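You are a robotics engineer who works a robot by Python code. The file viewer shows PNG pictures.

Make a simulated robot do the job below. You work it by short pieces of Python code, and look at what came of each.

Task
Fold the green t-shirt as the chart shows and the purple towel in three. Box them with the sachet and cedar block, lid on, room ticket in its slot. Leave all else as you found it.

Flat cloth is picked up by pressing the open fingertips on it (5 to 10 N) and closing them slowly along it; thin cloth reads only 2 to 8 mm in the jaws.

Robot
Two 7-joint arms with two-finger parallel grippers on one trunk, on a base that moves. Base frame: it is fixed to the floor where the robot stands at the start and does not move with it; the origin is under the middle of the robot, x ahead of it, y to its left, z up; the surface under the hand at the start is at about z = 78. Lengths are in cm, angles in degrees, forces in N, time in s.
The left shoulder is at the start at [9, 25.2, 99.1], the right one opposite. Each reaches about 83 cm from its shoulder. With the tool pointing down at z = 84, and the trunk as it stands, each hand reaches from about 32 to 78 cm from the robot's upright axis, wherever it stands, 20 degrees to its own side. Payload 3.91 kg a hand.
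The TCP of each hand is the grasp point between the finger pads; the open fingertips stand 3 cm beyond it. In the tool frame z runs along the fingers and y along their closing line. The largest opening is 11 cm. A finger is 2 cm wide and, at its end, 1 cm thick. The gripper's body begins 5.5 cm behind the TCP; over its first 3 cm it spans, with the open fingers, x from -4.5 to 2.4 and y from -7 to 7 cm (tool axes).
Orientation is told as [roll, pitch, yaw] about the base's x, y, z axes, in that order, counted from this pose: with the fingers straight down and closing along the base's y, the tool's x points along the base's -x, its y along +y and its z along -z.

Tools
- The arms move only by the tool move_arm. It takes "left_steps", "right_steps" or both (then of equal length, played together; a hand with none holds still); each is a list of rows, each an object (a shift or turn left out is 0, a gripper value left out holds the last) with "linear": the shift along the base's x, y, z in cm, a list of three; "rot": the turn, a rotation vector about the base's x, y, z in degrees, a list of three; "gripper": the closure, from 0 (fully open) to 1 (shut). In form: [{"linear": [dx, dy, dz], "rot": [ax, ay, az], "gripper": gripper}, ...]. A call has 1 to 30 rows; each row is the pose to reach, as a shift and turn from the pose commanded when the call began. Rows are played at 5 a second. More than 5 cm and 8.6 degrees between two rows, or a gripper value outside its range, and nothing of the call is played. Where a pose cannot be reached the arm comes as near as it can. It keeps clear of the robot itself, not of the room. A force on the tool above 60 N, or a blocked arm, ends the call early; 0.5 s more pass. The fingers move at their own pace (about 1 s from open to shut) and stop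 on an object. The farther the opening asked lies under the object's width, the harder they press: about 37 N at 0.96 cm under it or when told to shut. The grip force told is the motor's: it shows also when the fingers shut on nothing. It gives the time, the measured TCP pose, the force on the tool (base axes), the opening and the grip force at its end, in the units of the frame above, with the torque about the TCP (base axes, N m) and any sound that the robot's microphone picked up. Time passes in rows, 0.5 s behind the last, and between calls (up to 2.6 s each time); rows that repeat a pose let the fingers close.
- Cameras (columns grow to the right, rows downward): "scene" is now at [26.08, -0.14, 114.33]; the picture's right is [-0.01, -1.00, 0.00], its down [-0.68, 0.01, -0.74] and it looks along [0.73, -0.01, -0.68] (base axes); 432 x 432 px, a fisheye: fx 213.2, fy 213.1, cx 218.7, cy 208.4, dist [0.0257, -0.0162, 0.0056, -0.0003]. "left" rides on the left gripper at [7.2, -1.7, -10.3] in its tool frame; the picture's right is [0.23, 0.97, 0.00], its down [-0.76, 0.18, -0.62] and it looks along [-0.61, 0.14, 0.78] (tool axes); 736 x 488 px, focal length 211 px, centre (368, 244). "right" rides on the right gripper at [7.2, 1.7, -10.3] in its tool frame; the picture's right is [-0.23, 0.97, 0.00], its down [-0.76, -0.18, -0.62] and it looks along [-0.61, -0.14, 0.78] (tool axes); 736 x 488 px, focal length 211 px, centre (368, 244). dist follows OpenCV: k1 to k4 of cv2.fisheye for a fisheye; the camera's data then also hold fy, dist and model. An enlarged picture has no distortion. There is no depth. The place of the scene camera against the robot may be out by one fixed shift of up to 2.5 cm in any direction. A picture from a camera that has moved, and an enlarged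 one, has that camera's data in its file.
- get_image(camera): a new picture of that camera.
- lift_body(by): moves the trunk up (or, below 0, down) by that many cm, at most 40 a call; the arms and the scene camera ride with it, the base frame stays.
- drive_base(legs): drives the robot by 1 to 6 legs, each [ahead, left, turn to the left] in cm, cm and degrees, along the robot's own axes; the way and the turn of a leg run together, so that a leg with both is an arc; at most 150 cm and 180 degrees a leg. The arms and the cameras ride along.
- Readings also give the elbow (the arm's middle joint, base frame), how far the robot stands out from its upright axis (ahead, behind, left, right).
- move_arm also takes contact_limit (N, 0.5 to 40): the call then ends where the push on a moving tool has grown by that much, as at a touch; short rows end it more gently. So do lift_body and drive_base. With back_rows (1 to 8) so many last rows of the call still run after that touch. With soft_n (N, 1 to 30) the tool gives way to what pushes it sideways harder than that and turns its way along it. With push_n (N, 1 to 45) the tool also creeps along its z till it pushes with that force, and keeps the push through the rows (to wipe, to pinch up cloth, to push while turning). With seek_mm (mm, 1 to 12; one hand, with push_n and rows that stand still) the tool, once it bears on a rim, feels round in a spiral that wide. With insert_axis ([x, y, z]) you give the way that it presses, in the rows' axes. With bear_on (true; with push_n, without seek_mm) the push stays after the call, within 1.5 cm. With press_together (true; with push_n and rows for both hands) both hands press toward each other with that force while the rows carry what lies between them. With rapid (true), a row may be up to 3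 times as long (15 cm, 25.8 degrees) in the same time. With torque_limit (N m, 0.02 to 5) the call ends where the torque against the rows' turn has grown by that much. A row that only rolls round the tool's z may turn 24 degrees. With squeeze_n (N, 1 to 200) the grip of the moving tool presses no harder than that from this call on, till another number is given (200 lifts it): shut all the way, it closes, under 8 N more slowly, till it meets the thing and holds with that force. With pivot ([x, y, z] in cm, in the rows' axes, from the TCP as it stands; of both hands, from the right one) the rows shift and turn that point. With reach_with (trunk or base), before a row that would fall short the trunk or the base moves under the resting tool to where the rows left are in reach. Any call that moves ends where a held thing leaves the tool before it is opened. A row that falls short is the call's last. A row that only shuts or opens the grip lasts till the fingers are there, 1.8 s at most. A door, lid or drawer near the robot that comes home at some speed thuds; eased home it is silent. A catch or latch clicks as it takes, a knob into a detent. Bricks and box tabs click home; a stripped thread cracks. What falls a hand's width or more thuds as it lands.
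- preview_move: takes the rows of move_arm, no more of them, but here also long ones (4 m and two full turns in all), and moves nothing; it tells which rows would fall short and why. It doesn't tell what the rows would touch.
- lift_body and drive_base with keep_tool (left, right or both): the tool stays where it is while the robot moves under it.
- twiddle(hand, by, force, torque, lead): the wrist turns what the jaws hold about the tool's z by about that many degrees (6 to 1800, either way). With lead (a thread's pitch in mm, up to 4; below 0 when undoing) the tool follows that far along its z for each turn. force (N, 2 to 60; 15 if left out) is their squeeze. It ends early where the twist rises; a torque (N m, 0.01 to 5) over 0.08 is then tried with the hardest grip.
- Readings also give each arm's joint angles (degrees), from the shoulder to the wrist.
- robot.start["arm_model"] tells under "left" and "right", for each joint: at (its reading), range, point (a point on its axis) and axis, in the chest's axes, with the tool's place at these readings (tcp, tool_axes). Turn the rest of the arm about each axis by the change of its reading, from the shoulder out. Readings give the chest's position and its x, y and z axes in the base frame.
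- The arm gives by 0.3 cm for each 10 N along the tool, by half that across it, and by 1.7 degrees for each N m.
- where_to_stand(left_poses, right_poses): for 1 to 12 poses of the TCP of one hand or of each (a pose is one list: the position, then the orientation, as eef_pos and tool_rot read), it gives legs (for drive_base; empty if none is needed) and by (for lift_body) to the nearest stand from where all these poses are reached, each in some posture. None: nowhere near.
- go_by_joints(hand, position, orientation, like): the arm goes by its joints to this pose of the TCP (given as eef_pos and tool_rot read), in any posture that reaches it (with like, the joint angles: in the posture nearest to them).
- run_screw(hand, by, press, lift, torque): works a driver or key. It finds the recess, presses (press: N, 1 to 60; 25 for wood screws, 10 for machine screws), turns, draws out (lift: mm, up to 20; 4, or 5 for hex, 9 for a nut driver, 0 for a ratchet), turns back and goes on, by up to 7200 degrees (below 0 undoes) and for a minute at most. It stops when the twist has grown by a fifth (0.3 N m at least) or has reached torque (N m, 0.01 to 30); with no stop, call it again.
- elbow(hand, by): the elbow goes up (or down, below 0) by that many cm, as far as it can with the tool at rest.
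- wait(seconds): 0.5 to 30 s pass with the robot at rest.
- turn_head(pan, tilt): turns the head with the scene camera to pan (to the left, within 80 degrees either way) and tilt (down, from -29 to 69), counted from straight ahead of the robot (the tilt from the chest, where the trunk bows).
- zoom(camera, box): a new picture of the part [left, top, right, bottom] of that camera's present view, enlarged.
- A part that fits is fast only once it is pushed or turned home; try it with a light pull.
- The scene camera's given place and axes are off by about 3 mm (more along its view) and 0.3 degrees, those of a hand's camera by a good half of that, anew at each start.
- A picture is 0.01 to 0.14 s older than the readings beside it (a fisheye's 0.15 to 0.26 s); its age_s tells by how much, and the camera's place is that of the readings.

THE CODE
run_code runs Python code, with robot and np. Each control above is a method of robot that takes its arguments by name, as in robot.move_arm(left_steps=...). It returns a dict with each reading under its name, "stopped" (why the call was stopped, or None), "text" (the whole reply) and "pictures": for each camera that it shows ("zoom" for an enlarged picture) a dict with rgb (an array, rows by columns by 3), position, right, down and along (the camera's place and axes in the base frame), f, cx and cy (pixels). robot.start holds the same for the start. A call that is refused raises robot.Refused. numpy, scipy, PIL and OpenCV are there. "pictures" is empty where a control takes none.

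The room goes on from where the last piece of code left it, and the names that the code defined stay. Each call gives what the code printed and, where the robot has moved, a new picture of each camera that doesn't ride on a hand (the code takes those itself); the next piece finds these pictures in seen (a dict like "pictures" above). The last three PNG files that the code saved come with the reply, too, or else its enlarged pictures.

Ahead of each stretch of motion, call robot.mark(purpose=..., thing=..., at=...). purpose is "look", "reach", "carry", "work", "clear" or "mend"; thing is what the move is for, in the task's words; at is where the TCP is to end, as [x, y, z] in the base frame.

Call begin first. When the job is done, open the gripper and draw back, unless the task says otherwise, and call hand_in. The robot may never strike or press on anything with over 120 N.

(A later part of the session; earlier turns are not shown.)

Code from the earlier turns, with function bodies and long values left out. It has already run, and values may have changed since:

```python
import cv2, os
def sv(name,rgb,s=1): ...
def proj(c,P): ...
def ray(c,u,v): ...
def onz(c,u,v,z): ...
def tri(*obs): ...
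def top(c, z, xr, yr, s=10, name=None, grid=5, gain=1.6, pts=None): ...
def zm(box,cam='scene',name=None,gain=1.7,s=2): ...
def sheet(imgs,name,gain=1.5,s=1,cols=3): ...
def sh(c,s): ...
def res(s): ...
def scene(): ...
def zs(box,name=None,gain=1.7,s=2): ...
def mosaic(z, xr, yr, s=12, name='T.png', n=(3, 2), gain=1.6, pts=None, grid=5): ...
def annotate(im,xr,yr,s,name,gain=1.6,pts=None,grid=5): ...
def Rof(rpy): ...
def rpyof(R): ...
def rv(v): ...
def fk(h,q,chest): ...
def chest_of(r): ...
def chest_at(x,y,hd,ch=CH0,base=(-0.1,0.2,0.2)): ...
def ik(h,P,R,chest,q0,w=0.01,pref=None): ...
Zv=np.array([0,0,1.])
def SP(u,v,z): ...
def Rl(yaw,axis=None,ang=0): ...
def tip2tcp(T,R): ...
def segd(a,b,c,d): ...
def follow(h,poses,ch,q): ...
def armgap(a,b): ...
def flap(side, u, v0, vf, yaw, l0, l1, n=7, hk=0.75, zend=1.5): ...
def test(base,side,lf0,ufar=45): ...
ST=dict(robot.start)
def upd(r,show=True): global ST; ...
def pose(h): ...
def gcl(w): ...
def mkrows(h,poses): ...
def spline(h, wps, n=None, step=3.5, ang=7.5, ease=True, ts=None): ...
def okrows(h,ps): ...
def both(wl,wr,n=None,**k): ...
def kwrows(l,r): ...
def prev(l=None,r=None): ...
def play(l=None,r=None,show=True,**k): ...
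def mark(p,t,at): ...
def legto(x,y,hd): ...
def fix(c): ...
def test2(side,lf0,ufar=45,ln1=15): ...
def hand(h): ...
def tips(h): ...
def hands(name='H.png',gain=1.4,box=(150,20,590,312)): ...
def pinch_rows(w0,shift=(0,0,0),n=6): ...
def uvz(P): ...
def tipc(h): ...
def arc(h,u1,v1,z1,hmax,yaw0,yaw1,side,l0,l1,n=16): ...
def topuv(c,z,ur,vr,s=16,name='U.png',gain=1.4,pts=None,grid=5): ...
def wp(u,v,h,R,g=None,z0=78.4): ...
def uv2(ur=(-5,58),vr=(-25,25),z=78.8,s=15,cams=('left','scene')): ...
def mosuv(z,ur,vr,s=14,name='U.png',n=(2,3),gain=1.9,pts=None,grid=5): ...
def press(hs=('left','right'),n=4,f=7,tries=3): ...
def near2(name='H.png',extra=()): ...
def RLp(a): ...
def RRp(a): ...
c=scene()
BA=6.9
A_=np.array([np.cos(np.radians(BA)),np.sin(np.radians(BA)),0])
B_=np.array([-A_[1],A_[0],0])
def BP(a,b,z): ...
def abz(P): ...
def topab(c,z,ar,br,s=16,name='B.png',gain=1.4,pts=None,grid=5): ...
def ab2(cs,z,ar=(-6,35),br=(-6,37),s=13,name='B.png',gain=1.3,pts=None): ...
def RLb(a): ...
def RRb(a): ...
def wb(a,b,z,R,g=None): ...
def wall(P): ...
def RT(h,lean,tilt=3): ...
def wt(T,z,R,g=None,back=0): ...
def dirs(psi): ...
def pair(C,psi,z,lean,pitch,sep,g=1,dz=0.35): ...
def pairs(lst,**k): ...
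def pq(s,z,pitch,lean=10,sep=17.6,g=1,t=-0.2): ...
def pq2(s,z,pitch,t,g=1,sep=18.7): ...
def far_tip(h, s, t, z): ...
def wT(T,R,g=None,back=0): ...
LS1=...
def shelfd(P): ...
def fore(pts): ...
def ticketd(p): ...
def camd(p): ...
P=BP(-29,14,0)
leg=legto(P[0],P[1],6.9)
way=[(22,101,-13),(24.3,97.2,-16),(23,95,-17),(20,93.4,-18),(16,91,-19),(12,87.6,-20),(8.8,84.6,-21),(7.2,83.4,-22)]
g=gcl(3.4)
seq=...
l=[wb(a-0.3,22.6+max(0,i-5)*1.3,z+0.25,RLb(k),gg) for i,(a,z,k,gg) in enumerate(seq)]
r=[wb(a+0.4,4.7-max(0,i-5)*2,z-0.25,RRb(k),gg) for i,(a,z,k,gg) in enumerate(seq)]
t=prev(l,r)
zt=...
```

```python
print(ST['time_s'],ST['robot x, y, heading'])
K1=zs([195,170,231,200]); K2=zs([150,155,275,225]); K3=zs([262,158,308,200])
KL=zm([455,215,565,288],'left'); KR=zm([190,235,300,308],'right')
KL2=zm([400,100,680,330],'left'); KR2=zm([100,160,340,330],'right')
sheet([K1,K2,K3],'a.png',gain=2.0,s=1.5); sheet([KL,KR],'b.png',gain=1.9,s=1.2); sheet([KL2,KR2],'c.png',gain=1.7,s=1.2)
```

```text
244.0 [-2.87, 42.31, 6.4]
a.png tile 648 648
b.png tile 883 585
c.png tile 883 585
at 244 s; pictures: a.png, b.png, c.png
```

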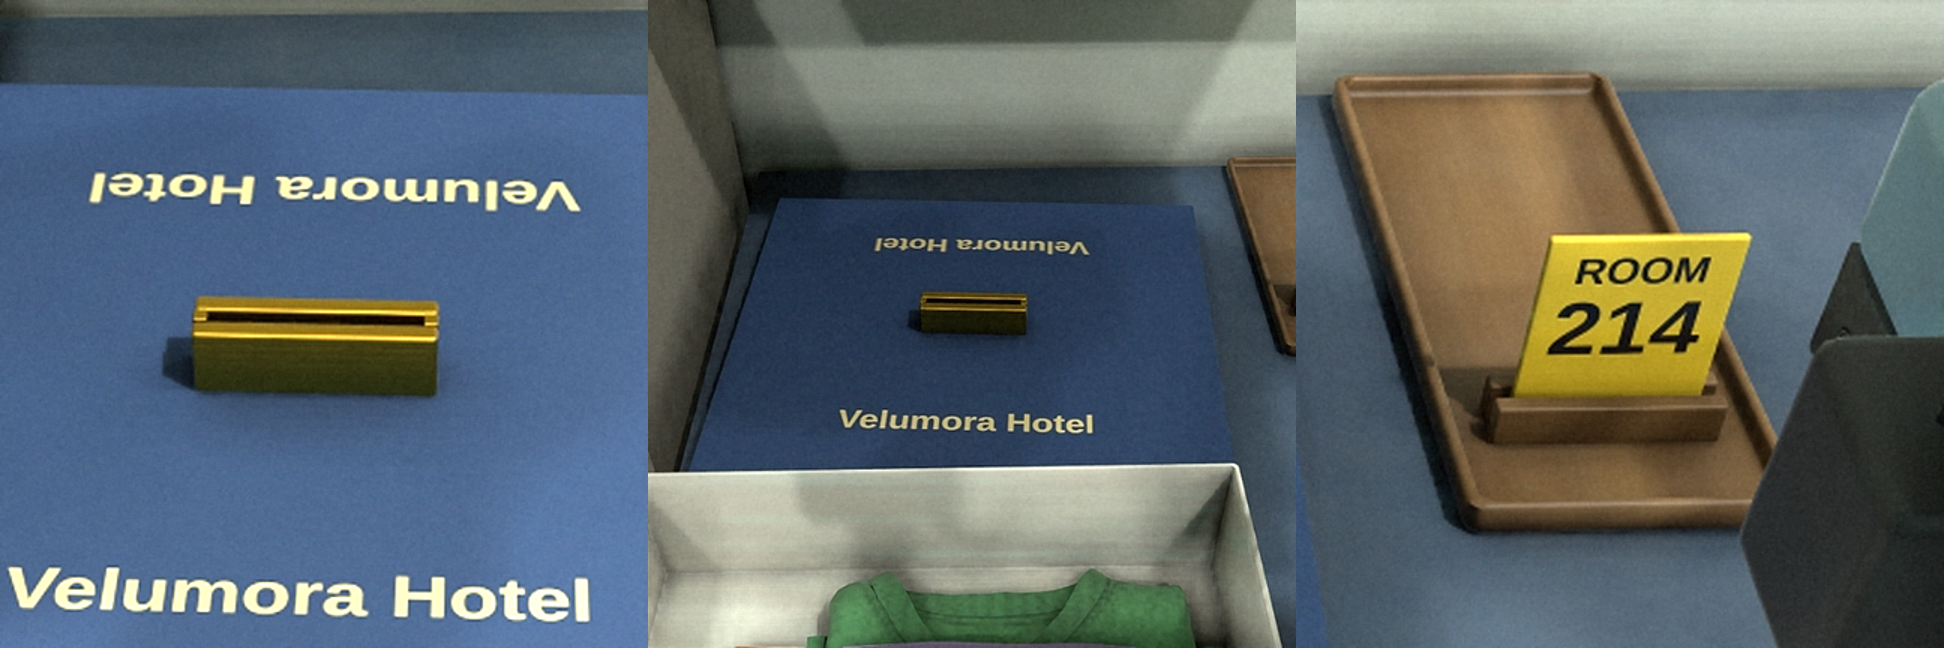

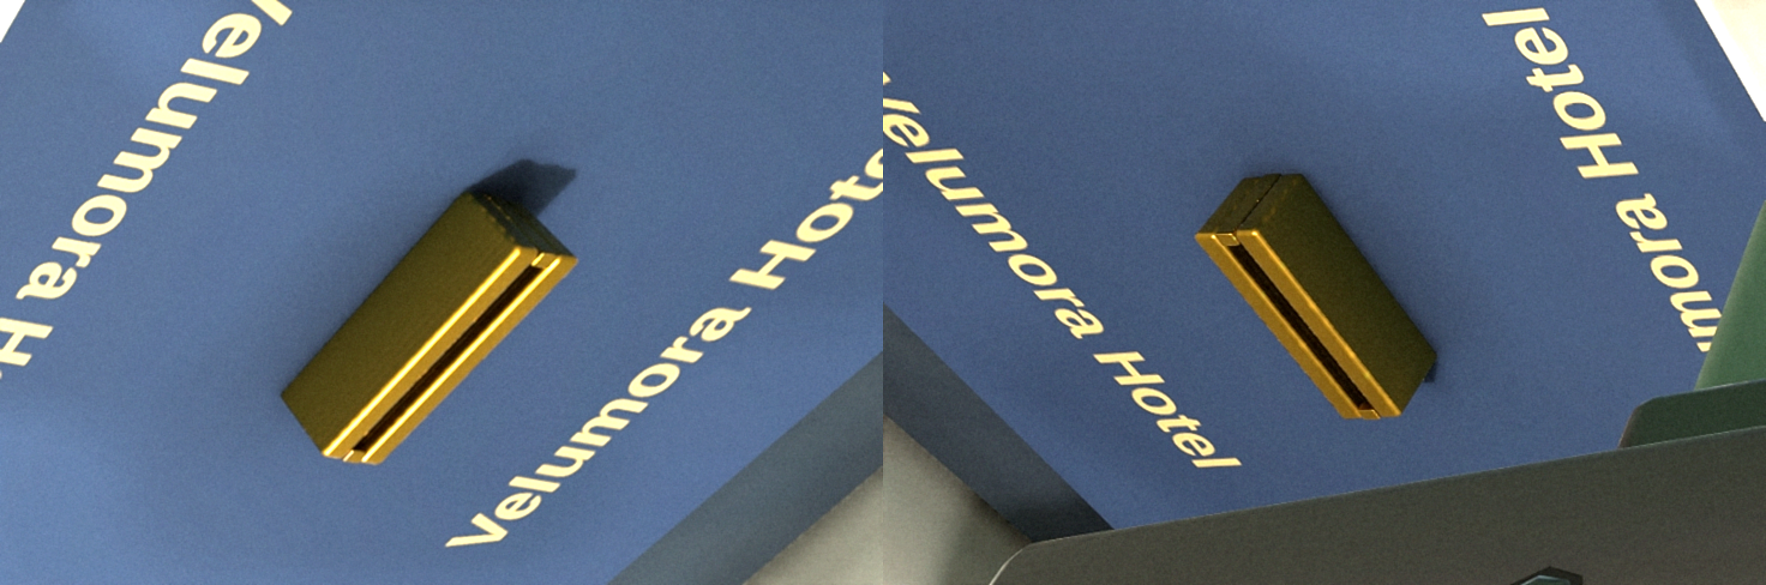

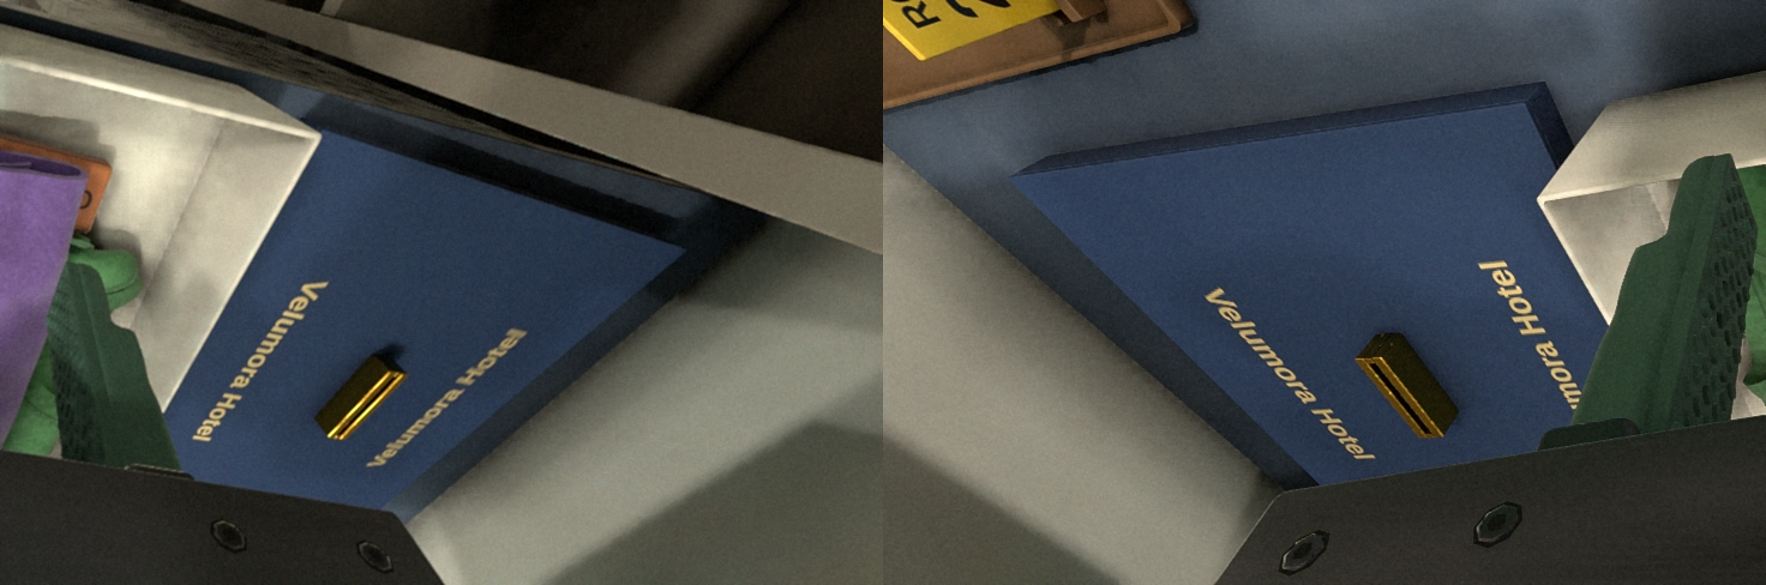

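```python
a=1.5; b=1.2
obs=dict(
 topNL=[(K1,193/a,336/a),(KL,520/b,247/b),(KR,(1398-883)/b,414/b)],
 topNR=[(K1,439/a,339/a),(KL,323/b,455/b),(KR,(1257-883)/b,230/b)],
 topFL=[(K1,195/a,297/a),(KL,577/b,259/b),(KR,(1345-883)/b,417/b)],
 topFR=[(K1,438/a,301/a),(KL,376/b,463/b),(KR,(1196-883)/b,235/b)],
 botNL=[(K1,196/a,390/a),(KL,471/b,192/b),(KR,(1436-883)/b,358/b)],
 botNR=[(K1,436/a,395/a),(KL,282/b,396/b),(KR,(1301-883)/b,174/b)],
 slotL=[(K1,208/a,317/a),(KL,535/b,267/b),(KR,(1365-883)/b,408/b)],
 slotR=[(K1,424/a,320/a),(KL,359/b,448/b),(KR,(1235-883)/b,246/b)],
 lidFL=[(K2,(778-648)/a,198/a),(KL2,686/b,250/b)],
 lidFR=[(K2,(1194-648)/a,206/a),(KR2,(1010-883)/b,177/b)],
 boxFR=[(K2,(1238-648)/a,464/a),(KR2,(1538-883)/b,200/b)],
)
PT={}
for k,ob in obs.items():
    P,e=tri(*ob); PT[k]=P; print(k,P.round(2),abz(P).round(2),np.round(e,2))
for z in(80.0,80.4):
    print(z,'R',[abz(onz(KR2,(u-883)/b,v/b,z)).round(2) for u,v in((1010,177),(1526,100))],'S',[abz(onz(K2,(u-648)/a,v/a,z)).round(2) for u,v in((778,198),(1194,206),(1231,462),(690,469))],'L',[abz(onz(KL2,u/b,v/b,z)).round(2) for u,v in((686,250),(325,131))])
print('lid foot R',[abz(onz(KR2,(u-883)/b,v/b,77.9)).round(2) for u,v in((1046,157),(1544,82))])
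for nm,ob in dict(tL=[(K3,(1550-1296)/a,235/a),(LS1,205/1.7,17/1.7)],tR=[(K3,(1750-1296)/a,233/a),(LS1,172/1.7,436/1.7)],bR=[(K3,(1701-1296)/a,395/a),(LS1,297/1.7,450/1.7)]).items():
    P,e=tri(*ob); print(nm,P.round(2),abz(P).round(2),np.round(e,2))
```

```text
topNL [71.08 55.57 82.54] [46.23 17.64 82.54] [0.14 0.2  0.07]
topNR [71.38 48.71 82.68] [45.71 10.8  82.68] [0.03 0.16 0.13]
topFL [72.68 55.72 82.58] [47.84 17.6  82.58] [0.12 0.2  0.13]
topFR [73.03 48.85 82.69] [47.37 10.74 82.69] [0.06 0.13 0.12]
botNL [71.09 55.62 80.58] [46.25 17.69 80.58] [0.15 0.24 0.09]
botNR [71.43 48.75 80.65] [45.76 10.83 80.65] [0.07 0.15 0.08]
slotL [71.82 55.25 82.63] [46.93 17.23 82.63] [0.12 0.19 0.09]
slotR [72.15 49.18 82.7 ] [46.53 11.17 82.7 ] [0.05 0.13 0.09]
lidFL [84.69 68.91 81.18] [61.35 29.26 81.18] [0.23 0.23]
lidFR [87.8  37.67 80.38] [60.68 -2.13 80.38] [0.09 0.09]
boxFR [55.59 36.7  86.72] [28.59  0.77 86.72] [0.01 0.01]
80.0 R [array([61.14, -2.03, 80.  ]), array([31.49, -0.69, 80.  ])] S [array([62.74, 29.58, 80.  ]), array([61.41, -2.29, 80.  ]), array([34.89, -0.91, 80.  ]), array([34.58, 30.6 , 80.  ])] L [array([63.9 , 29.02, 80.  ]), array([33.53, 30.79, 80.  ])]
80.4 R [array([60.46, -2.15, 80.4 ]), array([31.22, -0.83, 80.4 ])] S [array([62.13, 29.43, 80.4 ]), array([60.81, -2.16, 80.4 ]), array([34.52, -0.79, 80.4 ]), array([34.21, 30.44, 80.4 ])] L [array([63.19, 29.1 , 80.4 ]), array([33.23, 30.85, 80.4 ])]
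lid foot R [array([61.22, -2.04, 77.9 ]), array([31.56, -0.63, 77.9 ])]
tL [78.65 30.05 85.47] [50.68 -8.6  85.47] [0.08 0.08]
tR [79.4  24.28 85.5 ] [ 50.73 -14.42  85.5 ] [0.16 0.16]
bR [79.57 24.24 79.51] [ 50.9  -14.48  79.51] [0.05 0.05]
at 244 s; pictures: none, as the robot has not moved
```

```python
import inspect
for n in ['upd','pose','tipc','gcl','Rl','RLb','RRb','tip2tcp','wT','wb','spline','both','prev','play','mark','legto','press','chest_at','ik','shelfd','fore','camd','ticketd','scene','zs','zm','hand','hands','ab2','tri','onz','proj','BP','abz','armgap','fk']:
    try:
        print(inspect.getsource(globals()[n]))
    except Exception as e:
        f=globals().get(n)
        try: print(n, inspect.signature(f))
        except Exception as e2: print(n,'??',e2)
print({k:ST[k] for k in ST if k not in('pictures','text')})
c=scene(); sv(c['rgb'],'s.png') if True else None
```

```text
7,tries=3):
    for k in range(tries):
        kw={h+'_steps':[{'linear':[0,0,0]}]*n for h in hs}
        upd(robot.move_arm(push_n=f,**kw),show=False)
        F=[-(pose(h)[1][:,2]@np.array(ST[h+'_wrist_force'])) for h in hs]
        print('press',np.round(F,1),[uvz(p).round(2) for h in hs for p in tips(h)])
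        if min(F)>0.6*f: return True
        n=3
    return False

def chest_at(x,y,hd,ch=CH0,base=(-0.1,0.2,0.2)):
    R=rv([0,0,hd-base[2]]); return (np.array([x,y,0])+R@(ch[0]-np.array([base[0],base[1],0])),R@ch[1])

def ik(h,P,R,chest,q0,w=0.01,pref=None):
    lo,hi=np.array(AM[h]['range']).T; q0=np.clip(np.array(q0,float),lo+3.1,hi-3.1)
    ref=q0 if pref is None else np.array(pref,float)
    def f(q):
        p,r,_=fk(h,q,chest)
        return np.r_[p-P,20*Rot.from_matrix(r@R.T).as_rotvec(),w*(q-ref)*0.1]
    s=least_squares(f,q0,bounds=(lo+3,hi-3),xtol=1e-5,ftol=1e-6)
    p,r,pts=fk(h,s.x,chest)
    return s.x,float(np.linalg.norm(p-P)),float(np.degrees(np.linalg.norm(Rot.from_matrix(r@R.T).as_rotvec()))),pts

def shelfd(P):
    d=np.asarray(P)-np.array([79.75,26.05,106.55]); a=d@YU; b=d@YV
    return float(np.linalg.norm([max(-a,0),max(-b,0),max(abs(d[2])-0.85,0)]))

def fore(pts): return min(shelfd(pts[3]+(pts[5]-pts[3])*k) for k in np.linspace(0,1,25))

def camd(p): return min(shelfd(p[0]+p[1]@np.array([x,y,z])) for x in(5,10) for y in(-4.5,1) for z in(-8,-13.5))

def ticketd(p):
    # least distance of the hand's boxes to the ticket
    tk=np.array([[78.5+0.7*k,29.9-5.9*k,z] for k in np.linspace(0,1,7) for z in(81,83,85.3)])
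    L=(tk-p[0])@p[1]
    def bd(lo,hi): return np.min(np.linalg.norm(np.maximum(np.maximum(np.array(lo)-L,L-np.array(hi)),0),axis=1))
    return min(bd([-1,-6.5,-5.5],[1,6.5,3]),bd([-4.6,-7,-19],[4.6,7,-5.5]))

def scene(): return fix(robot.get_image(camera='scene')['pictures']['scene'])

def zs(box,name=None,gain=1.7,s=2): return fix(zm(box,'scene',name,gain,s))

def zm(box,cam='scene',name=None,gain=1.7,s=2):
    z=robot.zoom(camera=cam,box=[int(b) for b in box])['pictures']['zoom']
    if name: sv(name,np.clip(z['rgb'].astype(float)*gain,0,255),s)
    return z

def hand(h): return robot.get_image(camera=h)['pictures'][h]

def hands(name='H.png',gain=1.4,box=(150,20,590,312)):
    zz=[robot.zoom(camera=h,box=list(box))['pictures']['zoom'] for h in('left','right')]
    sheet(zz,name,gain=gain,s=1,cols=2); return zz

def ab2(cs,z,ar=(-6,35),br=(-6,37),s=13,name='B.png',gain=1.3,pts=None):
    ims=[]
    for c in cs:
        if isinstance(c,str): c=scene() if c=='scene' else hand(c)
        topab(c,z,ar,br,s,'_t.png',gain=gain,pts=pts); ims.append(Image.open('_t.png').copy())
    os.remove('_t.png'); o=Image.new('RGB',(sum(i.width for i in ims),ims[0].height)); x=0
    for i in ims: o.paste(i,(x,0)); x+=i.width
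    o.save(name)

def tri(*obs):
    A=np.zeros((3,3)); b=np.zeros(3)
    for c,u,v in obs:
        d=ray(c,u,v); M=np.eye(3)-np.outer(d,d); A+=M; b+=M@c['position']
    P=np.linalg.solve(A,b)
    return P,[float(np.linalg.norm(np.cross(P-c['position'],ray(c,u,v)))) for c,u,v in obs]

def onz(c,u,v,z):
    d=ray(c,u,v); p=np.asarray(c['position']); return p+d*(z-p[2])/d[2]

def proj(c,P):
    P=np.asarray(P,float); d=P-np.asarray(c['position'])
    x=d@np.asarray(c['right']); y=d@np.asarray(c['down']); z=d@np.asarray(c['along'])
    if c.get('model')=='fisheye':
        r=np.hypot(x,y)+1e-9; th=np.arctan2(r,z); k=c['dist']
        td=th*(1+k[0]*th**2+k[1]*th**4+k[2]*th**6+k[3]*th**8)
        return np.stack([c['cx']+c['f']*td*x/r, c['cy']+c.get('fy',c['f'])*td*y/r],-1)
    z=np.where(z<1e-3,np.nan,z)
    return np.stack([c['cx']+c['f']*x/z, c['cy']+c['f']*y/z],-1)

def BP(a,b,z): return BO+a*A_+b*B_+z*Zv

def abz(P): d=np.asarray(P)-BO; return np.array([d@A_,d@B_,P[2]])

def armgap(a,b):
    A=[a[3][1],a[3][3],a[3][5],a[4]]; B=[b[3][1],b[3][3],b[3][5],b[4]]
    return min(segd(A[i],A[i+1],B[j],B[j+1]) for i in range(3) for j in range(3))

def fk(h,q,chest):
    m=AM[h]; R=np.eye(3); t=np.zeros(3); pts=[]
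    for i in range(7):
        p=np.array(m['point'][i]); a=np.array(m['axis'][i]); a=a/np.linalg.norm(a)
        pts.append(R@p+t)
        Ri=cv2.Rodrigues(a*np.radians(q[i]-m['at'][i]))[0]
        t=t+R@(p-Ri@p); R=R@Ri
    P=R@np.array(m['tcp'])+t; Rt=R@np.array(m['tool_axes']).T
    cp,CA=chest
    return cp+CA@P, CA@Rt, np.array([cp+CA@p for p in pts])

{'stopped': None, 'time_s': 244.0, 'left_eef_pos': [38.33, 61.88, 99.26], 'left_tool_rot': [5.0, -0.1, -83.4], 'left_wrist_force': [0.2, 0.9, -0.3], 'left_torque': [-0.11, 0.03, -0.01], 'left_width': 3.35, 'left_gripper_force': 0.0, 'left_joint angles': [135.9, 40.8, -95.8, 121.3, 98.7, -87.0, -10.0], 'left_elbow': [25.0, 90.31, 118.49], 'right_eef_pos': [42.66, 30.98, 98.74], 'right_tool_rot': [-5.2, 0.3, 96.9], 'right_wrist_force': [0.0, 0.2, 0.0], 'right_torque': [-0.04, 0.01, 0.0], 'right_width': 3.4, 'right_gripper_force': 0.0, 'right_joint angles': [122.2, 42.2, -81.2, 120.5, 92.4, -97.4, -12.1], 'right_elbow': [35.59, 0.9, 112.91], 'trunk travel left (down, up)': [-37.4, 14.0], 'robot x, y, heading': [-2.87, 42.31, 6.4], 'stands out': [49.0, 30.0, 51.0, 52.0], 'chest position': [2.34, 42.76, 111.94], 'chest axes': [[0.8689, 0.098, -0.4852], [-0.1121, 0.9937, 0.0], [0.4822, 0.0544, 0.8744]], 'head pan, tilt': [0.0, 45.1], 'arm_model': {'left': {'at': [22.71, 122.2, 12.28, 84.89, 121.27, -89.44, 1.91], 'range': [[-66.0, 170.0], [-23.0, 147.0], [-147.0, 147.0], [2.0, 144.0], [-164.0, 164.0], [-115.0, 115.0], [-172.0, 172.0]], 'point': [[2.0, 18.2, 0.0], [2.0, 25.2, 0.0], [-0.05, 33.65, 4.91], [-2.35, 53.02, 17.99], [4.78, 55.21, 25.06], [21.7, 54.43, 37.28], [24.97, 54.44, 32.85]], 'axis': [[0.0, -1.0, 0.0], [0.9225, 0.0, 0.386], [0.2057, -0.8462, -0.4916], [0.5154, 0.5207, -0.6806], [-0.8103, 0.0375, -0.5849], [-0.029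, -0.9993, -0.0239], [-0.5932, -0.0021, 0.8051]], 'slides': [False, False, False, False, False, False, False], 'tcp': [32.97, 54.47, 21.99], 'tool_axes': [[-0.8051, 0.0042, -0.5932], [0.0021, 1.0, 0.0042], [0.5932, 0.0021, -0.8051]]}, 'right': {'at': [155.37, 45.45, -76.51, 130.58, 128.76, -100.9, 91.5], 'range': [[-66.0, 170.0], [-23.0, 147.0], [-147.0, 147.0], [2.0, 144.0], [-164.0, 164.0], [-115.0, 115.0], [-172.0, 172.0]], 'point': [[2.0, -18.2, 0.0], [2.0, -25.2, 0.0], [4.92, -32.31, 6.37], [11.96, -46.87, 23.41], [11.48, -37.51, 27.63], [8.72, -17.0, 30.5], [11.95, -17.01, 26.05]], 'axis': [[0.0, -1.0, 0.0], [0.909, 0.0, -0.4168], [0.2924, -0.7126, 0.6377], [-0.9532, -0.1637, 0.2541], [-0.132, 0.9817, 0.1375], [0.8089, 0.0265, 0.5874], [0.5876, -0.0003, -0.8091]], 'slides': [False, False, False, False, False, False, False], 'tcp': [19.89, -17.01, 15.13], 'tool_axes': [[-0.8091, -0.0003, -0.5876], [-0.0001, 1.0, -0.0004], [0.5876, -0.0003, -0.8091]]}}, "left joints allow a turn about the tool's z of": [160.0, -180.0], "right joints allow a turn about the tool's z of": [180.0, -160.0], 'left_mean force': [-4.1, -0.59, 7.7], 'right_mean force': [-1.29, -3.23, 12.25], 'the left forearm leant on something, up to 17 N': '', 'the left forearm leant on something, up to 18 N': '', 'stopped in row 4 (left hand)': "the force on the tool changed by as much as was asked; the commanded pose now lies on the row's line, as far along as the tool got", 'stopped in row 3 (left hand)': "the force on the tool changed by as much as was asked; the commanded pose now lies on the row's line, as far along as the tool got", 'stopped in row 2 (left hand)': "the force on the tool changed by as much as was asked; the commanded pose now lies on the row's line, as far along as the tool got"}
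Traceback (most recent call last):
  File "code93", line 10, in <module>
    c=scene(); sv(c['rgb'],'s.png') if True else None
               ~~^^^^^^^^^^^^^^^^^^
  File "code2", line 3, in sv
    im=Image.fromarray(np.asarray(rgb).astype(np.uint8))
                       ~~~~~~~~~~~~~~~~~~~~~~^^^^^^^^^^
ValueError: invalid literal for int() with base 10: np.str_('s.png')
at 244 s; pictures: none, as the robot has not moved
```

```python
c=scene(); sv('s.png',np.clip(c['rgb']*1.5,0,255),2)
```

```text
at 244 s; pictures: s.png
```

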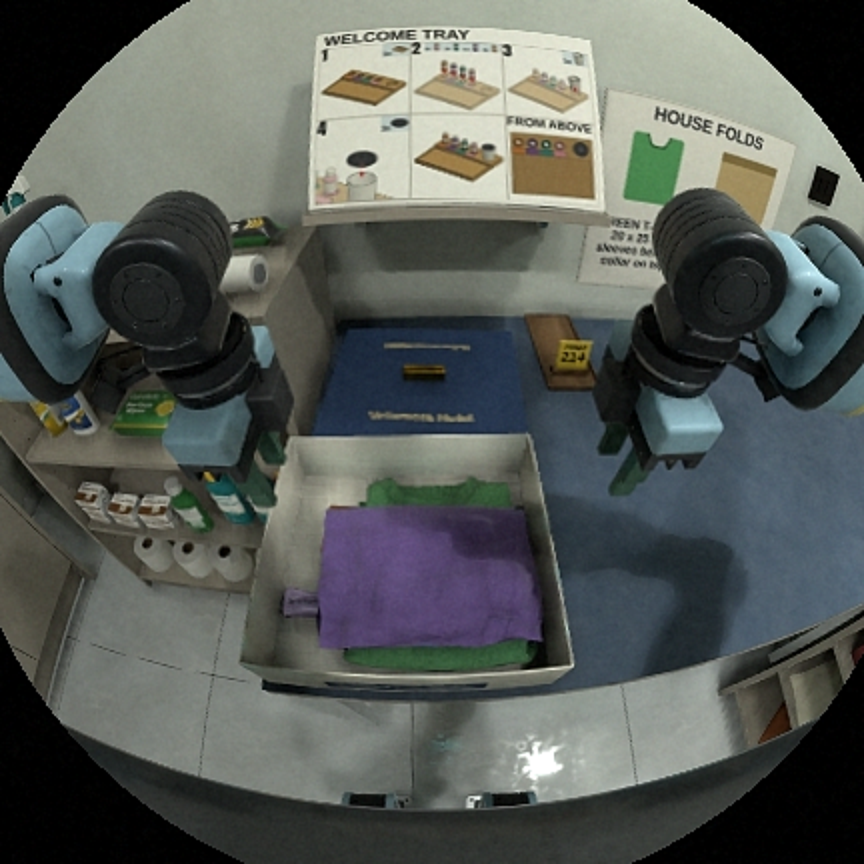

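```python
z1=zs((140,140,320,240),'Z1.png',1.8,1.6)
z2=zs((110,200,310,360),'Z2.png',1.5,1.6)
hs=[hand('left'),hand('right')]
sheet(hs,'H.png',gain=1.4,s=1,cols=2)
print(PT)
```

```text
H.png tile 736 488
{'topNL': array([71.0762338 , 55.57082614, 82.53803688]), 'topNR': array([71.38106778, 48.70844422, 82.67946366]), 'topFL': array([72.679221  , 55.72463668, 82.58327071]), 'topFR': array([73.03241225, 48.85179892, 82.68871944]), 'botNL': array([71.08644111, 55.61967706, 80.57573483]), 'botNR': array([71.42586684, 48.75063996, 80.64822782]), 'slotL': array([71.81715772, 55.24564544, 82.62727225]), 'slotR': array([72.15438566, 49.18303071, 82.70409519]), 'lidFL': array([84.69219958, 68.9149809 , 81.1761184 ]), 'lidFR': array([87.79589348, 37.6747399 , 80.37572698]), 'boxFR': array([55.59367028, 36.69804426, 86.71961553])}
at 244 s; pictures: Z1.png, Z2.png, H.png
```

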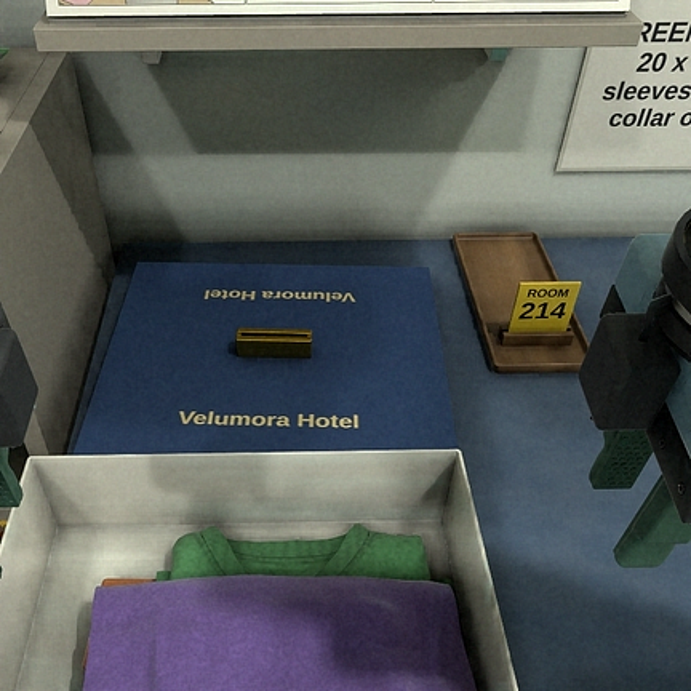

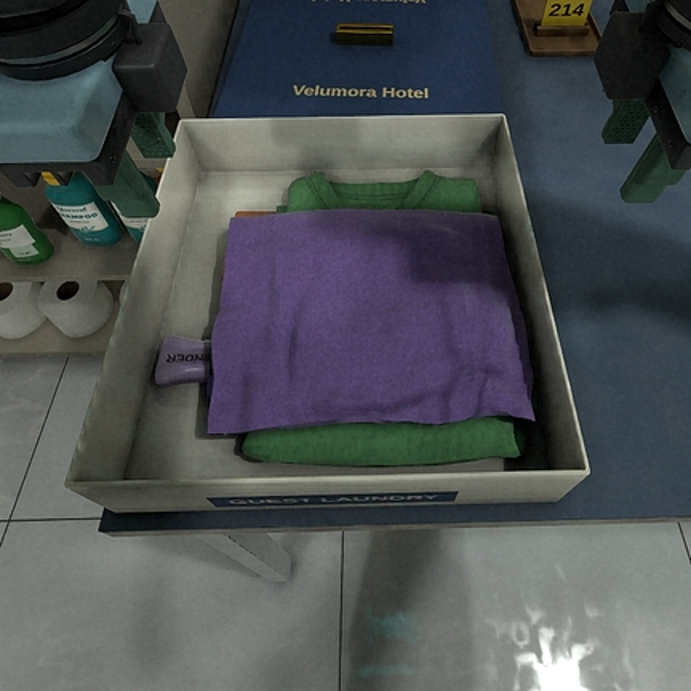

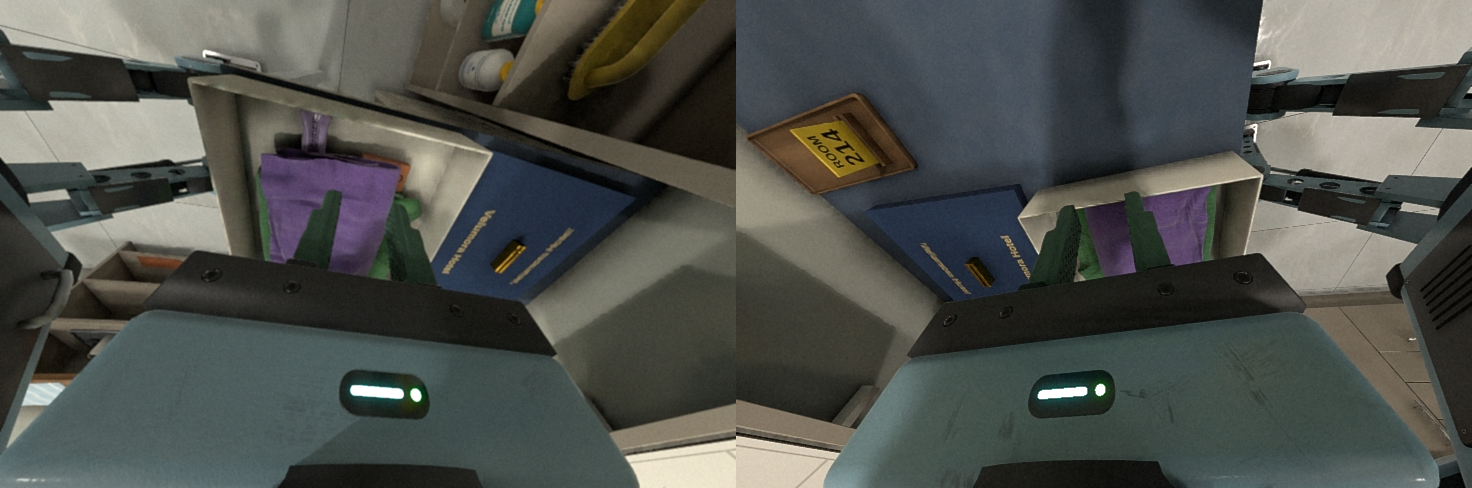

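```python
CHn=chest_of(ST); Bn=tuple(ST['robot x, y, heading'])
def stand(a,b,hd=6.9,dz=0):
    p=BP(a,b,0); c=chest_at(p[0],p[1],hd,ch=CHn,base=Bn); return (c[0]+dz*Zv,c[1])
qL=np.array(ST['left_joint angles']); qR=np.array(ST['right_joint angles'])
def rep(h,P,R,ch,q0):
    q,e,ea,pts=ik(h,P,R,ch,q0)
    return q,'e %.1f %.1f q %s fore %.1f wrist %s elbow %s cam %.1f'%(e,ea,np.round(q).astype(int).tolist(),fore(pts),abz(pts[5]).round(1),abz(pts[3]).round(1),camd((P,R)))
for aa in(-16.5,-19):
  ch=stand(aa,5)
  print('stand',aa)
  for lean in(25,30,35,40):
    R=Rl(BA+90,A_,lean)
    T=BP(50.8,-11.5,82.8)
    print(' R lean',lean,R[:,2].round(2),rep('right',tip2tcp(T,R),R,ch,qR)[1])
  for pit in(18,22,26,30):
    R=Rl(3.5,B_,-pit)
    T=BP(46.8,14.2,81.0)
    print(' L pit',pit,R[:,2].round(2),rep('left',tip2tcp(T,R),R,ch,qL)[1])
    T=BP(46.8,14.2,91.0)
    print('    lifted',rep('left',tip2tcp(T,R),R,ch,qL)[1])
```

```text
stand -16.5
 R lean 25 [-0.05  0.42 -0.91] e 0.0 0.0 q [105, 23, -75, 48, 97, -79, -69] fore 8.6 wrist [ 50.8 -20.8 102.7] elbow [ 21.6 -30.6 104.2] cam 14.4
 R lean 30 [-0.06  0.5  -0.87] e 0.0 0.0 q [104, 24, -72, 47, 100, -78, -72] fore 10.5 wrist [ 50.8 -22.5 101.8] elbow [ 21.2 -31.1 103.5] cam 15.9
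 R lean 35 [-0.07  0.57 -0.82] e 0.0 0.0 q [102, 24, -69, 46, 103, -78, -75] fore 12.4 wrist [ 50.8 -24.1 100.8] elbow [ 20.9 -31.5 102.6] cam 17.4
 R lean 40 [-0.08  0.64 -0.77] e 0.0 0.0 q [100, 24, -66, 44, 106, -78, -79] fore 14.3 wrist [ 50.8 -25.6  99.6] elbow [ 20.6 -31.6 101.8] cam 18.9
 L pit 18 [ 0.31  0.04 -0.95] e 0.0 0.0 q [115, 20, -99, 80, 71, -70, 61] fore 11.7 wrist [ 40.   14.2 101.9] elbow [ 22.5  38.9 108. ] cam 17.6
    lifted e 0.0 0.0 q [126, 21, -98, 83, 81, -76, 60] fore 12.0 wrist [ 40.   14.2 111.9] elbow [ 22.4  39.4 114.3] cam 13.7
 L pit 22 [ 0.37  0.05 -0.93] e 0.0 0.0 q [113, 22, -97, 84, 64, -71, 65] fore 13.3 wrist [ 38.6  14.2 101.4] elbow [ 22.2  39.8 107.1] cam 18.8
    lifted e 0.0 0.0 q [124, 23, -97, 87, 75, -76, 63] fore 13.2 wrist [ 38.6  14.2 111.4] elbow [ 22.2  40.3 113.5] cam 14.5
 L pit 26 [ 0.44  0.05 -0.9 ] e 0.0 0.0 q [110, 23, -95, 88, 57, -71, 68] fore 14.8 wrist [ 37.2  14.2 100.8] elbow [ 21.8  40.5 105.9] cam 20.0
    lifted e 0.0 0.0 q [122, 24, -95, 91, 69, -76, 66] fore 14.3 wrist [ 37.2  14.2 110.8] elbow [ 22.   41.  112.6] cam 15.2
 L pit 30 [ 0.5   0.06 -0.87] e 0.0 0.0 q [108, 24, -93, 91, 51, -72, 71] fore 16.3 wrist [ 35.8  14.2 100. ] elbow [ 21.4  41.1 104.7] cam 21.2
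    lifted e 0.0 0.0 q [120, 25, -93, 94, 62, -77, 69] fore 15.5 wrist [ 35.8  14.2 110. ] elbow [ 21.8  41.7 111.5] cam 16.0
stand -19
 R lean 25 [-0.05  0.42 -0.91] e 0.0 0.0 q [108, 15, -74, 30, 98, -81, -78] fore 8.6 wrist [ 50.8 -20.8 102.7] elbow [ 20.5 -25.8 105.3] cam 14.4
 R lean 30 [-0.06  0.5  -0.87] e 0.0 0.0 q [106, 15, -72, 29, 101, -81, -81] fore 10.5 wrist [ 50.8 -22.5 101.8] elbow [ 20.3 -26.2 104.7] cam 15.9
 R lean 35 [-0.07  0.57 -0.82] e 0.0 0.0 q [105, 15, -69, 26, 103, -81, -85] fore 12.4 wrist [ 50.8 -24.1 100.8] elbow [ 20.2 -26.2 104.3] cam 17.4
 R lean 40 [-0.08  0.64 -0.77] e 0.0 0.0 q [105, 14, -66, 21, 106, -82, -90] fore 14.3 wrist [ 50.8 -25.6  99.6] elbow [ 20.2 -25.6 104. ] cam 18.9
 L pit 18 [ 0.31  0.04 -0.95] e 0.0 0.0 q [115, 17, -100, 73, 74, -68, 57] fore 11.7 wrist [ 40.   14.2 101.9] elbow [ 20.5  37.2 108.3] cam 17.6
    lifted e 0.0 0.0 q [126, 18, -99, 75, 83, -75, 55] fore 12.0 wrist [ 40.   14.2 111.9] elbow [ 20.3  37.8 114.2] cam 13.7
 L pit 22 [ 0.37  0.05 -0.93] e 0.0 0.0 q [114, 19, -99, 77, 67, -68, 61] fore 13.3 wrist [ 38.6  14.2 101.4] elbow [ 20.2  38.2 107.5] cam 18.8
    lifted e 0.0 0.0 q [125, 20, -98, 80, 77, -74, 59] fore 13.2 wrist [ 38.6  14.2 111.4] elbow [ 20.1  38.8 113.7] cam 14.5
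 L pit 26 [ 0.44  0.05 -0.9 ] e 0.0 0.0 q [112, 21, -97, 81, 60, -68, 64] fore 14.8 wrist [ 37.2  14.2 100.8] elbow [ 19.8  39.1 106.4] cam 20.0
    lifted e 0.0 0.0 q [123, 22, -96, 84, 70, -74, 62] fore 14.3 wrist [ 37.2  14.2 110.8] elbow [ 19.9  39.7 112.8] cam 15.2
 L pit 30 [ 0.5   0.06 -0.87] e 0.0 0.0 q [109, 22, -94, 84, 53, -69, 67] fore 16.3 wrist [ 35.8  14.2 100. ] elbow [ 19.4  39.8 105.3] cam 21.2
    lifted e 0.0 0.0 q [121, 23, -94, 87, 64, -74, 65] fore 15.5 wrist [ 35.8  14.2 110. ] elbow [ 19.7  40.5 111.8] cam 16.0
at 244 s; pictures: none, as the robot has not moved
```

```python
zl=zm((0,20,260,240),'left',None); zr=zm((476,20,736,240),'right',None)
sheet([zl,zr],'H.png',gain=1.5,s=1.5,cols=2)
c=scene()
for nm,(u,v) in {'footL':(188,401),'footR':(251,401)}.items():
    print(nm,abz(onz(c,u,v,3)).round(1))
```

```text
H.png tile 1104 732
footL [-20.6  28.    3. ]
footR [-20.9  -3.5   3. ]
at 244 s; pictures: none, as the robot has not moved
```

View H.png

```text
The path H.png is not an absolute path, it should start with `/`. Maybe you meant /H.png?
```

```python
sv('Z1.png',np.clip(zl['rgb']*1.5,0,255),1.2); sv('Z2.png',np.clip(zr['rgb']*1.5,0,255),1.2); print(zl['rgb'].shape, os.getcwd())
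```

```text
(488, 736, 3) /workdir/runs/start0
at 244 s; pictures: Z1.png, Z2.png
```

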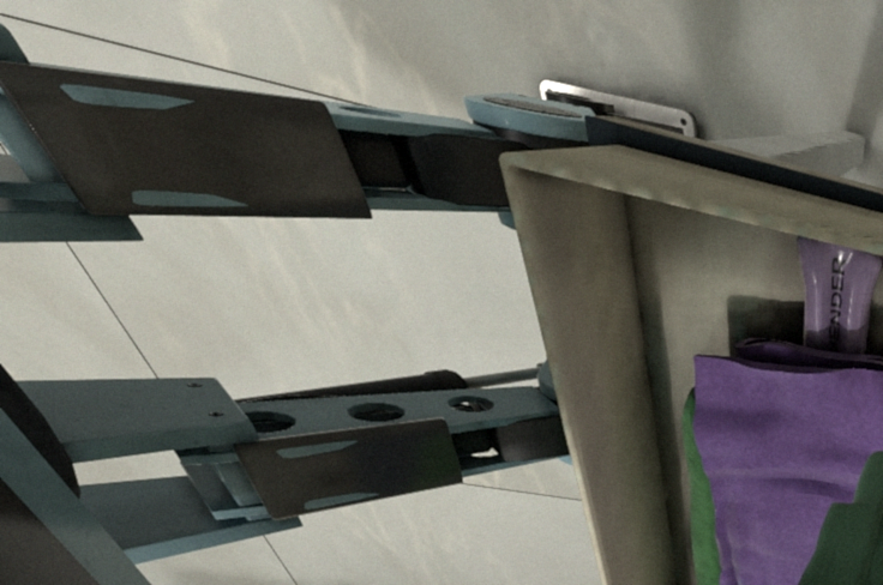

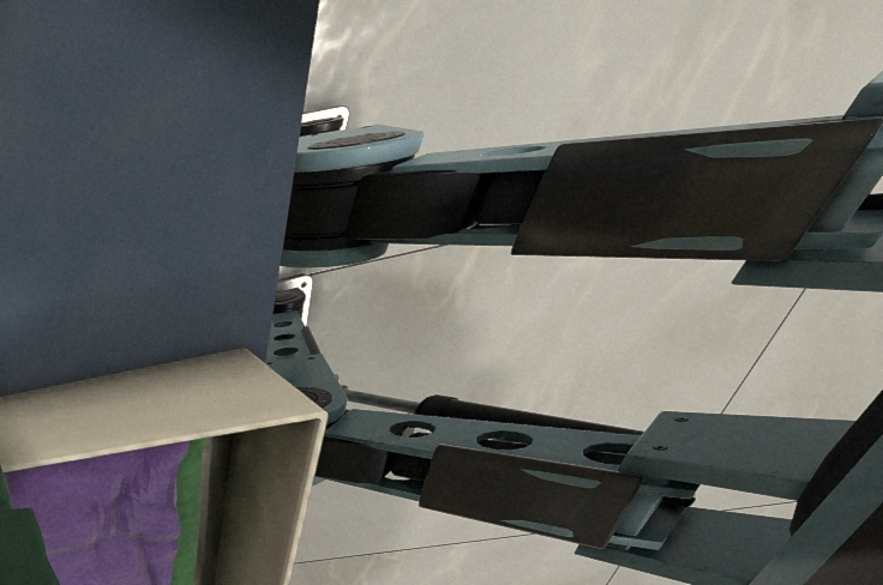

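```python
p=BP(-16.5,5,0); leg=legto(p[0],p[1],6.9); print(leg)
mark('reach','lid and room ticket',pose('left')[0]+(p-np.array([Bn[0],Bn[1],0])))
upd(robot.drive_base(legs=[leg]))
print(abz(np.array(ST['robot x, y, heading'][:2]+[0])).round(1), abz(tipc('left')).round(1),abz(tipc('right')).round(1))
hs=[hand('left'),hand('right')]
sheet(hs,'H.png',gain=1.4,s=1,cols=2)
```

```text
[12.3, -8.3, 0.5]
t 245.7 stopped: None base [10.35, 35.17, 7.1]
  left [51.23, 55.6, 99.2] [5.0, -0.1, -82.8] F [0.2, 0.4, -0.6] w 3.35 g 0.0 q [136, 41, -96, 121, 99, -87, -10]
  right [55.93, 24.86, 98.71] [-5.2, 0.3, 97.5] F [0.2, 0.3, 0.2] w 3.4 g 0.1 q [122, 42, -81, 120, 92, -97, -12]
[-16.5   4.7   0. ] [26.8 20.1 96.2] [ 27.8 -11.   95.7]
H.png tile 736 488
at 246 s; pictures: scene, H.png
```

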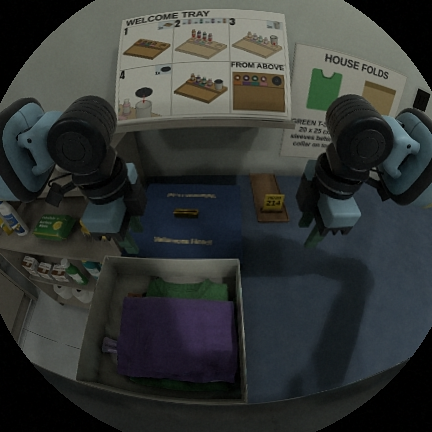

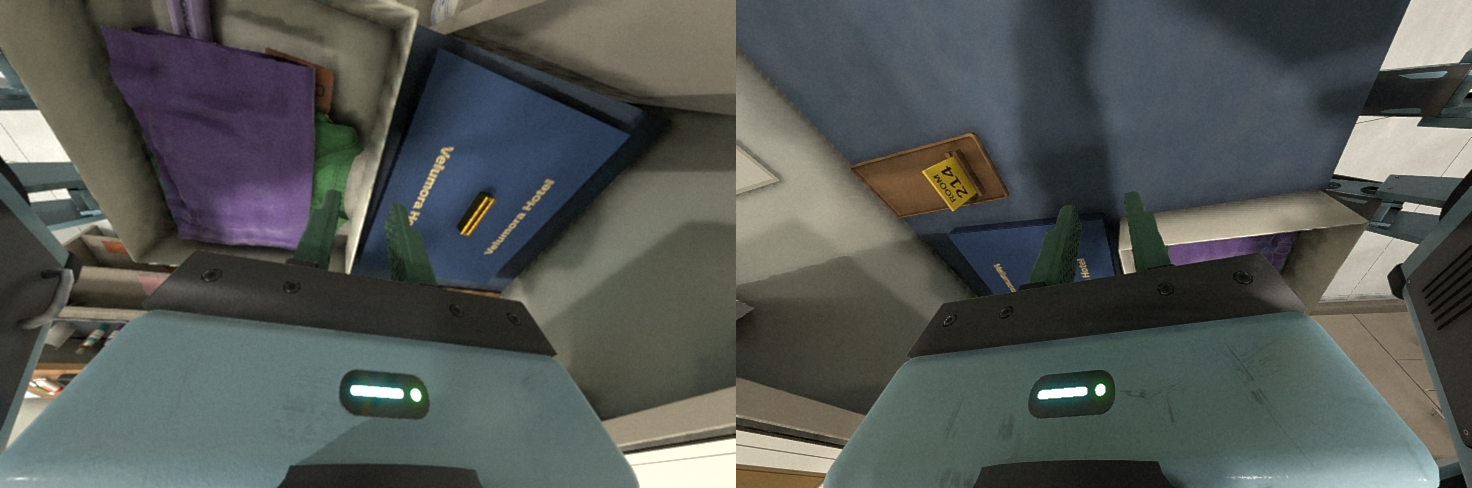

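```python
zt=zs((236,172,308,244),'Z1.png',1.9,2)
zrt=zm((150,130,300,230),'right','Z2.png',1.6,1.3)
zlk=zm((410,170,545,260),'left','Z3.png',1.6,1.3)
zk=zs((150,177,222,249),None)
```

```text
at 246 s; pictures: Z1.png, Z2.png, Z3.png
```

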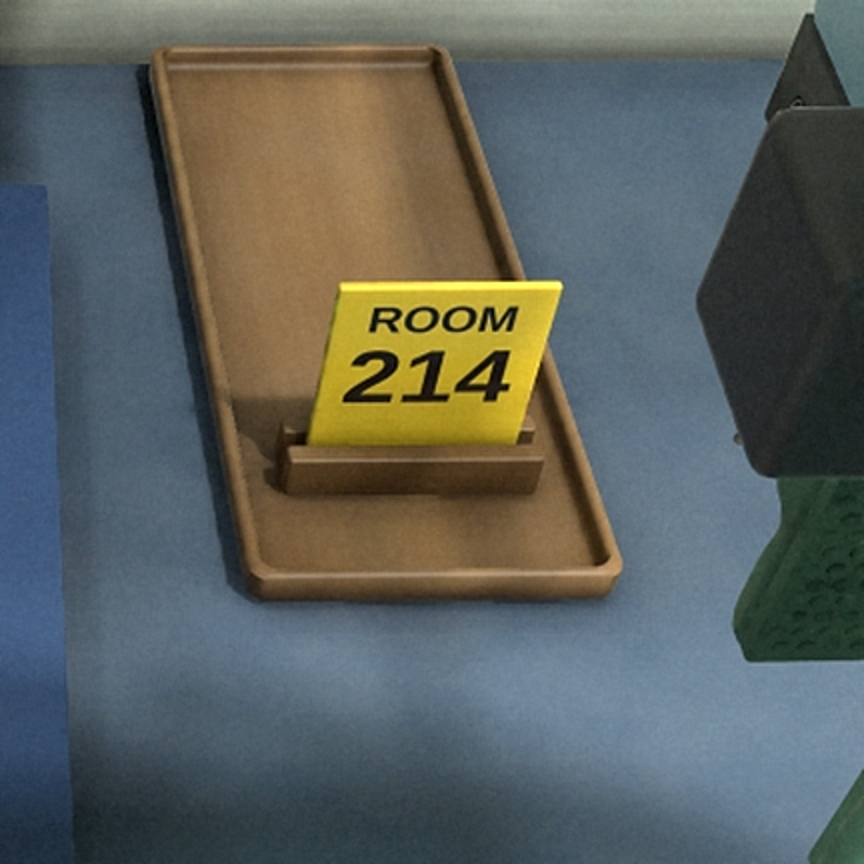

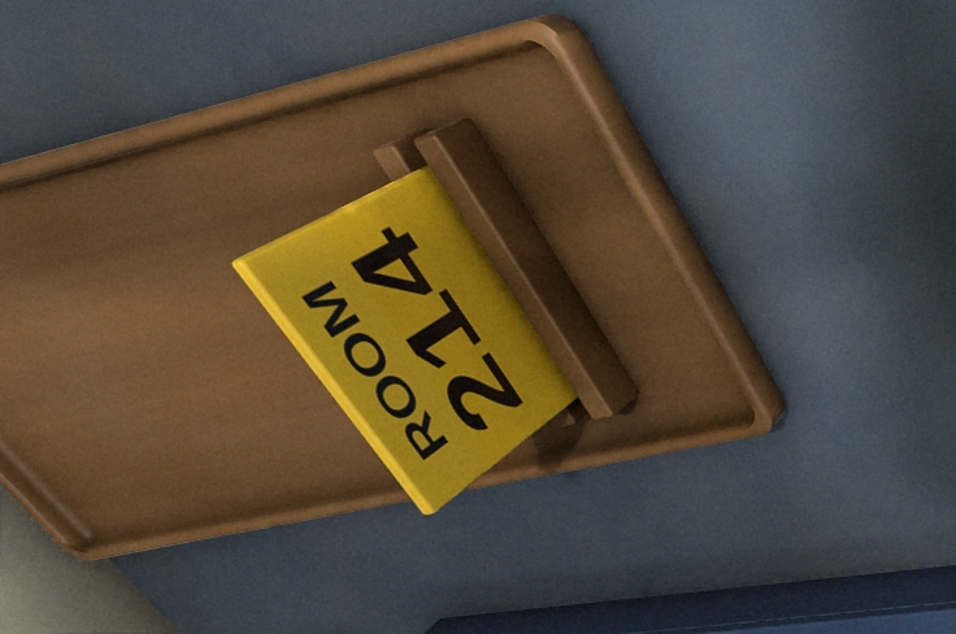

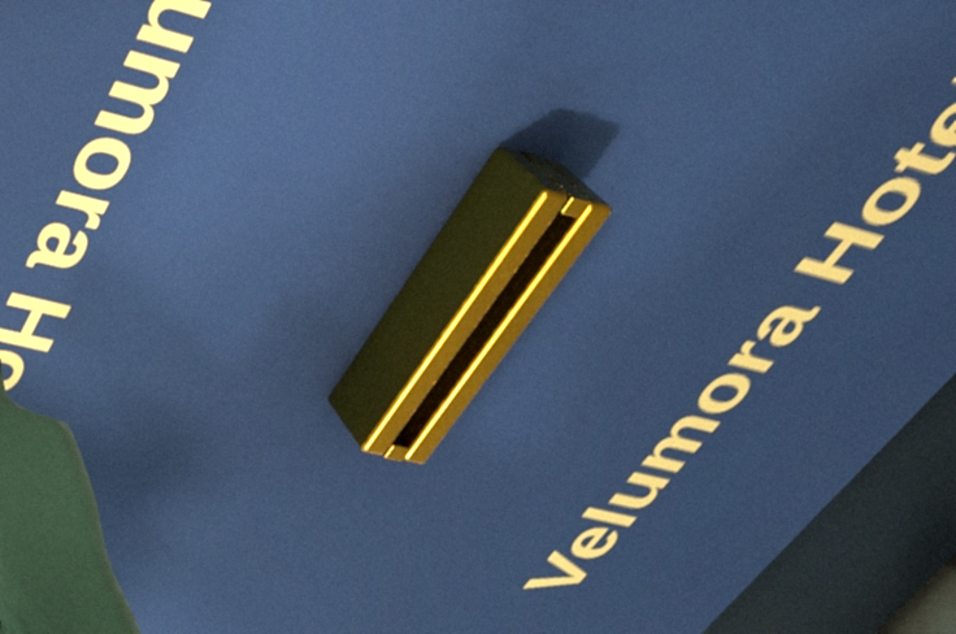

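```python
TL,e1=tri((zt,340/2,285/2),(zrt,430/1.3,514/1.3)); TR,e2=tri((zt,562/2,285/2),(zrt,235/1.3,263/1.3))
print('ticket top L',abz(TL).round(2),np.round(e1,2),'R',abz(TR).round(2),np.round(e2,2),np.linalg.norm(TL-TR))
HL,e1=tri((zt,289/2,460/2),(zrt,612/1.3,414/1.3)); HR,e2=tri((zt,544/2,460/2),(zrt,433/1.3,133/1.3))
print('holder front top L',abz(HL).round(2),np.round(e1,2),'R',abz(HR).round(2),np.round(e2,2))
for z in(82.6,83.0):
    print(z,{k:abz(onz(zlk,u/1.3,v/1.3,z)).round(2).tolist() for k,(u,v) in dict(NL=(545,189),FL=(611,208),NR=(361,449),FR=(425,463),sL=(568,216),sR=(401,446)).items()})
sv('Z1.png',np.clip(zk['rgb']*2.0,0,255),2)
```

```text
ticket top L [50.41 -8.75 85.63] [0.02 0.02] R [ 50.39 -14.35  85.7 ] [0.01 0.01] 5.597899081383382
holder front top L [49.71 -8.17 80.  ] [0.02 0.02] R [ 49.7  -14.98  80.06] [0. 0.]
82.6 {'NL': [46.46, 17.72, 82.6], 'FL': [48.18, 17.61, 82.6], 'NR': [46.04, 10.79, 82.6], 'FR': [47.85, 10.68, 82.6], 'sL': [47.35, 17.26, 82.6], 'sR': [46.98, 11.04, 82.6]}
83.0 {'NL': [46.12, 17.87, 83.0], 'FL': [47.82, 17.75, 83.0], 'NR': [45.71, 11.04, 83.0], 'FR': [47.49, 10.93, 83.0], 'sL': [47.0, 17.41, 83.0], 'sR': [46.63, 11.29, 83.0]}
at 246 s; pictures: Z1.png
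```

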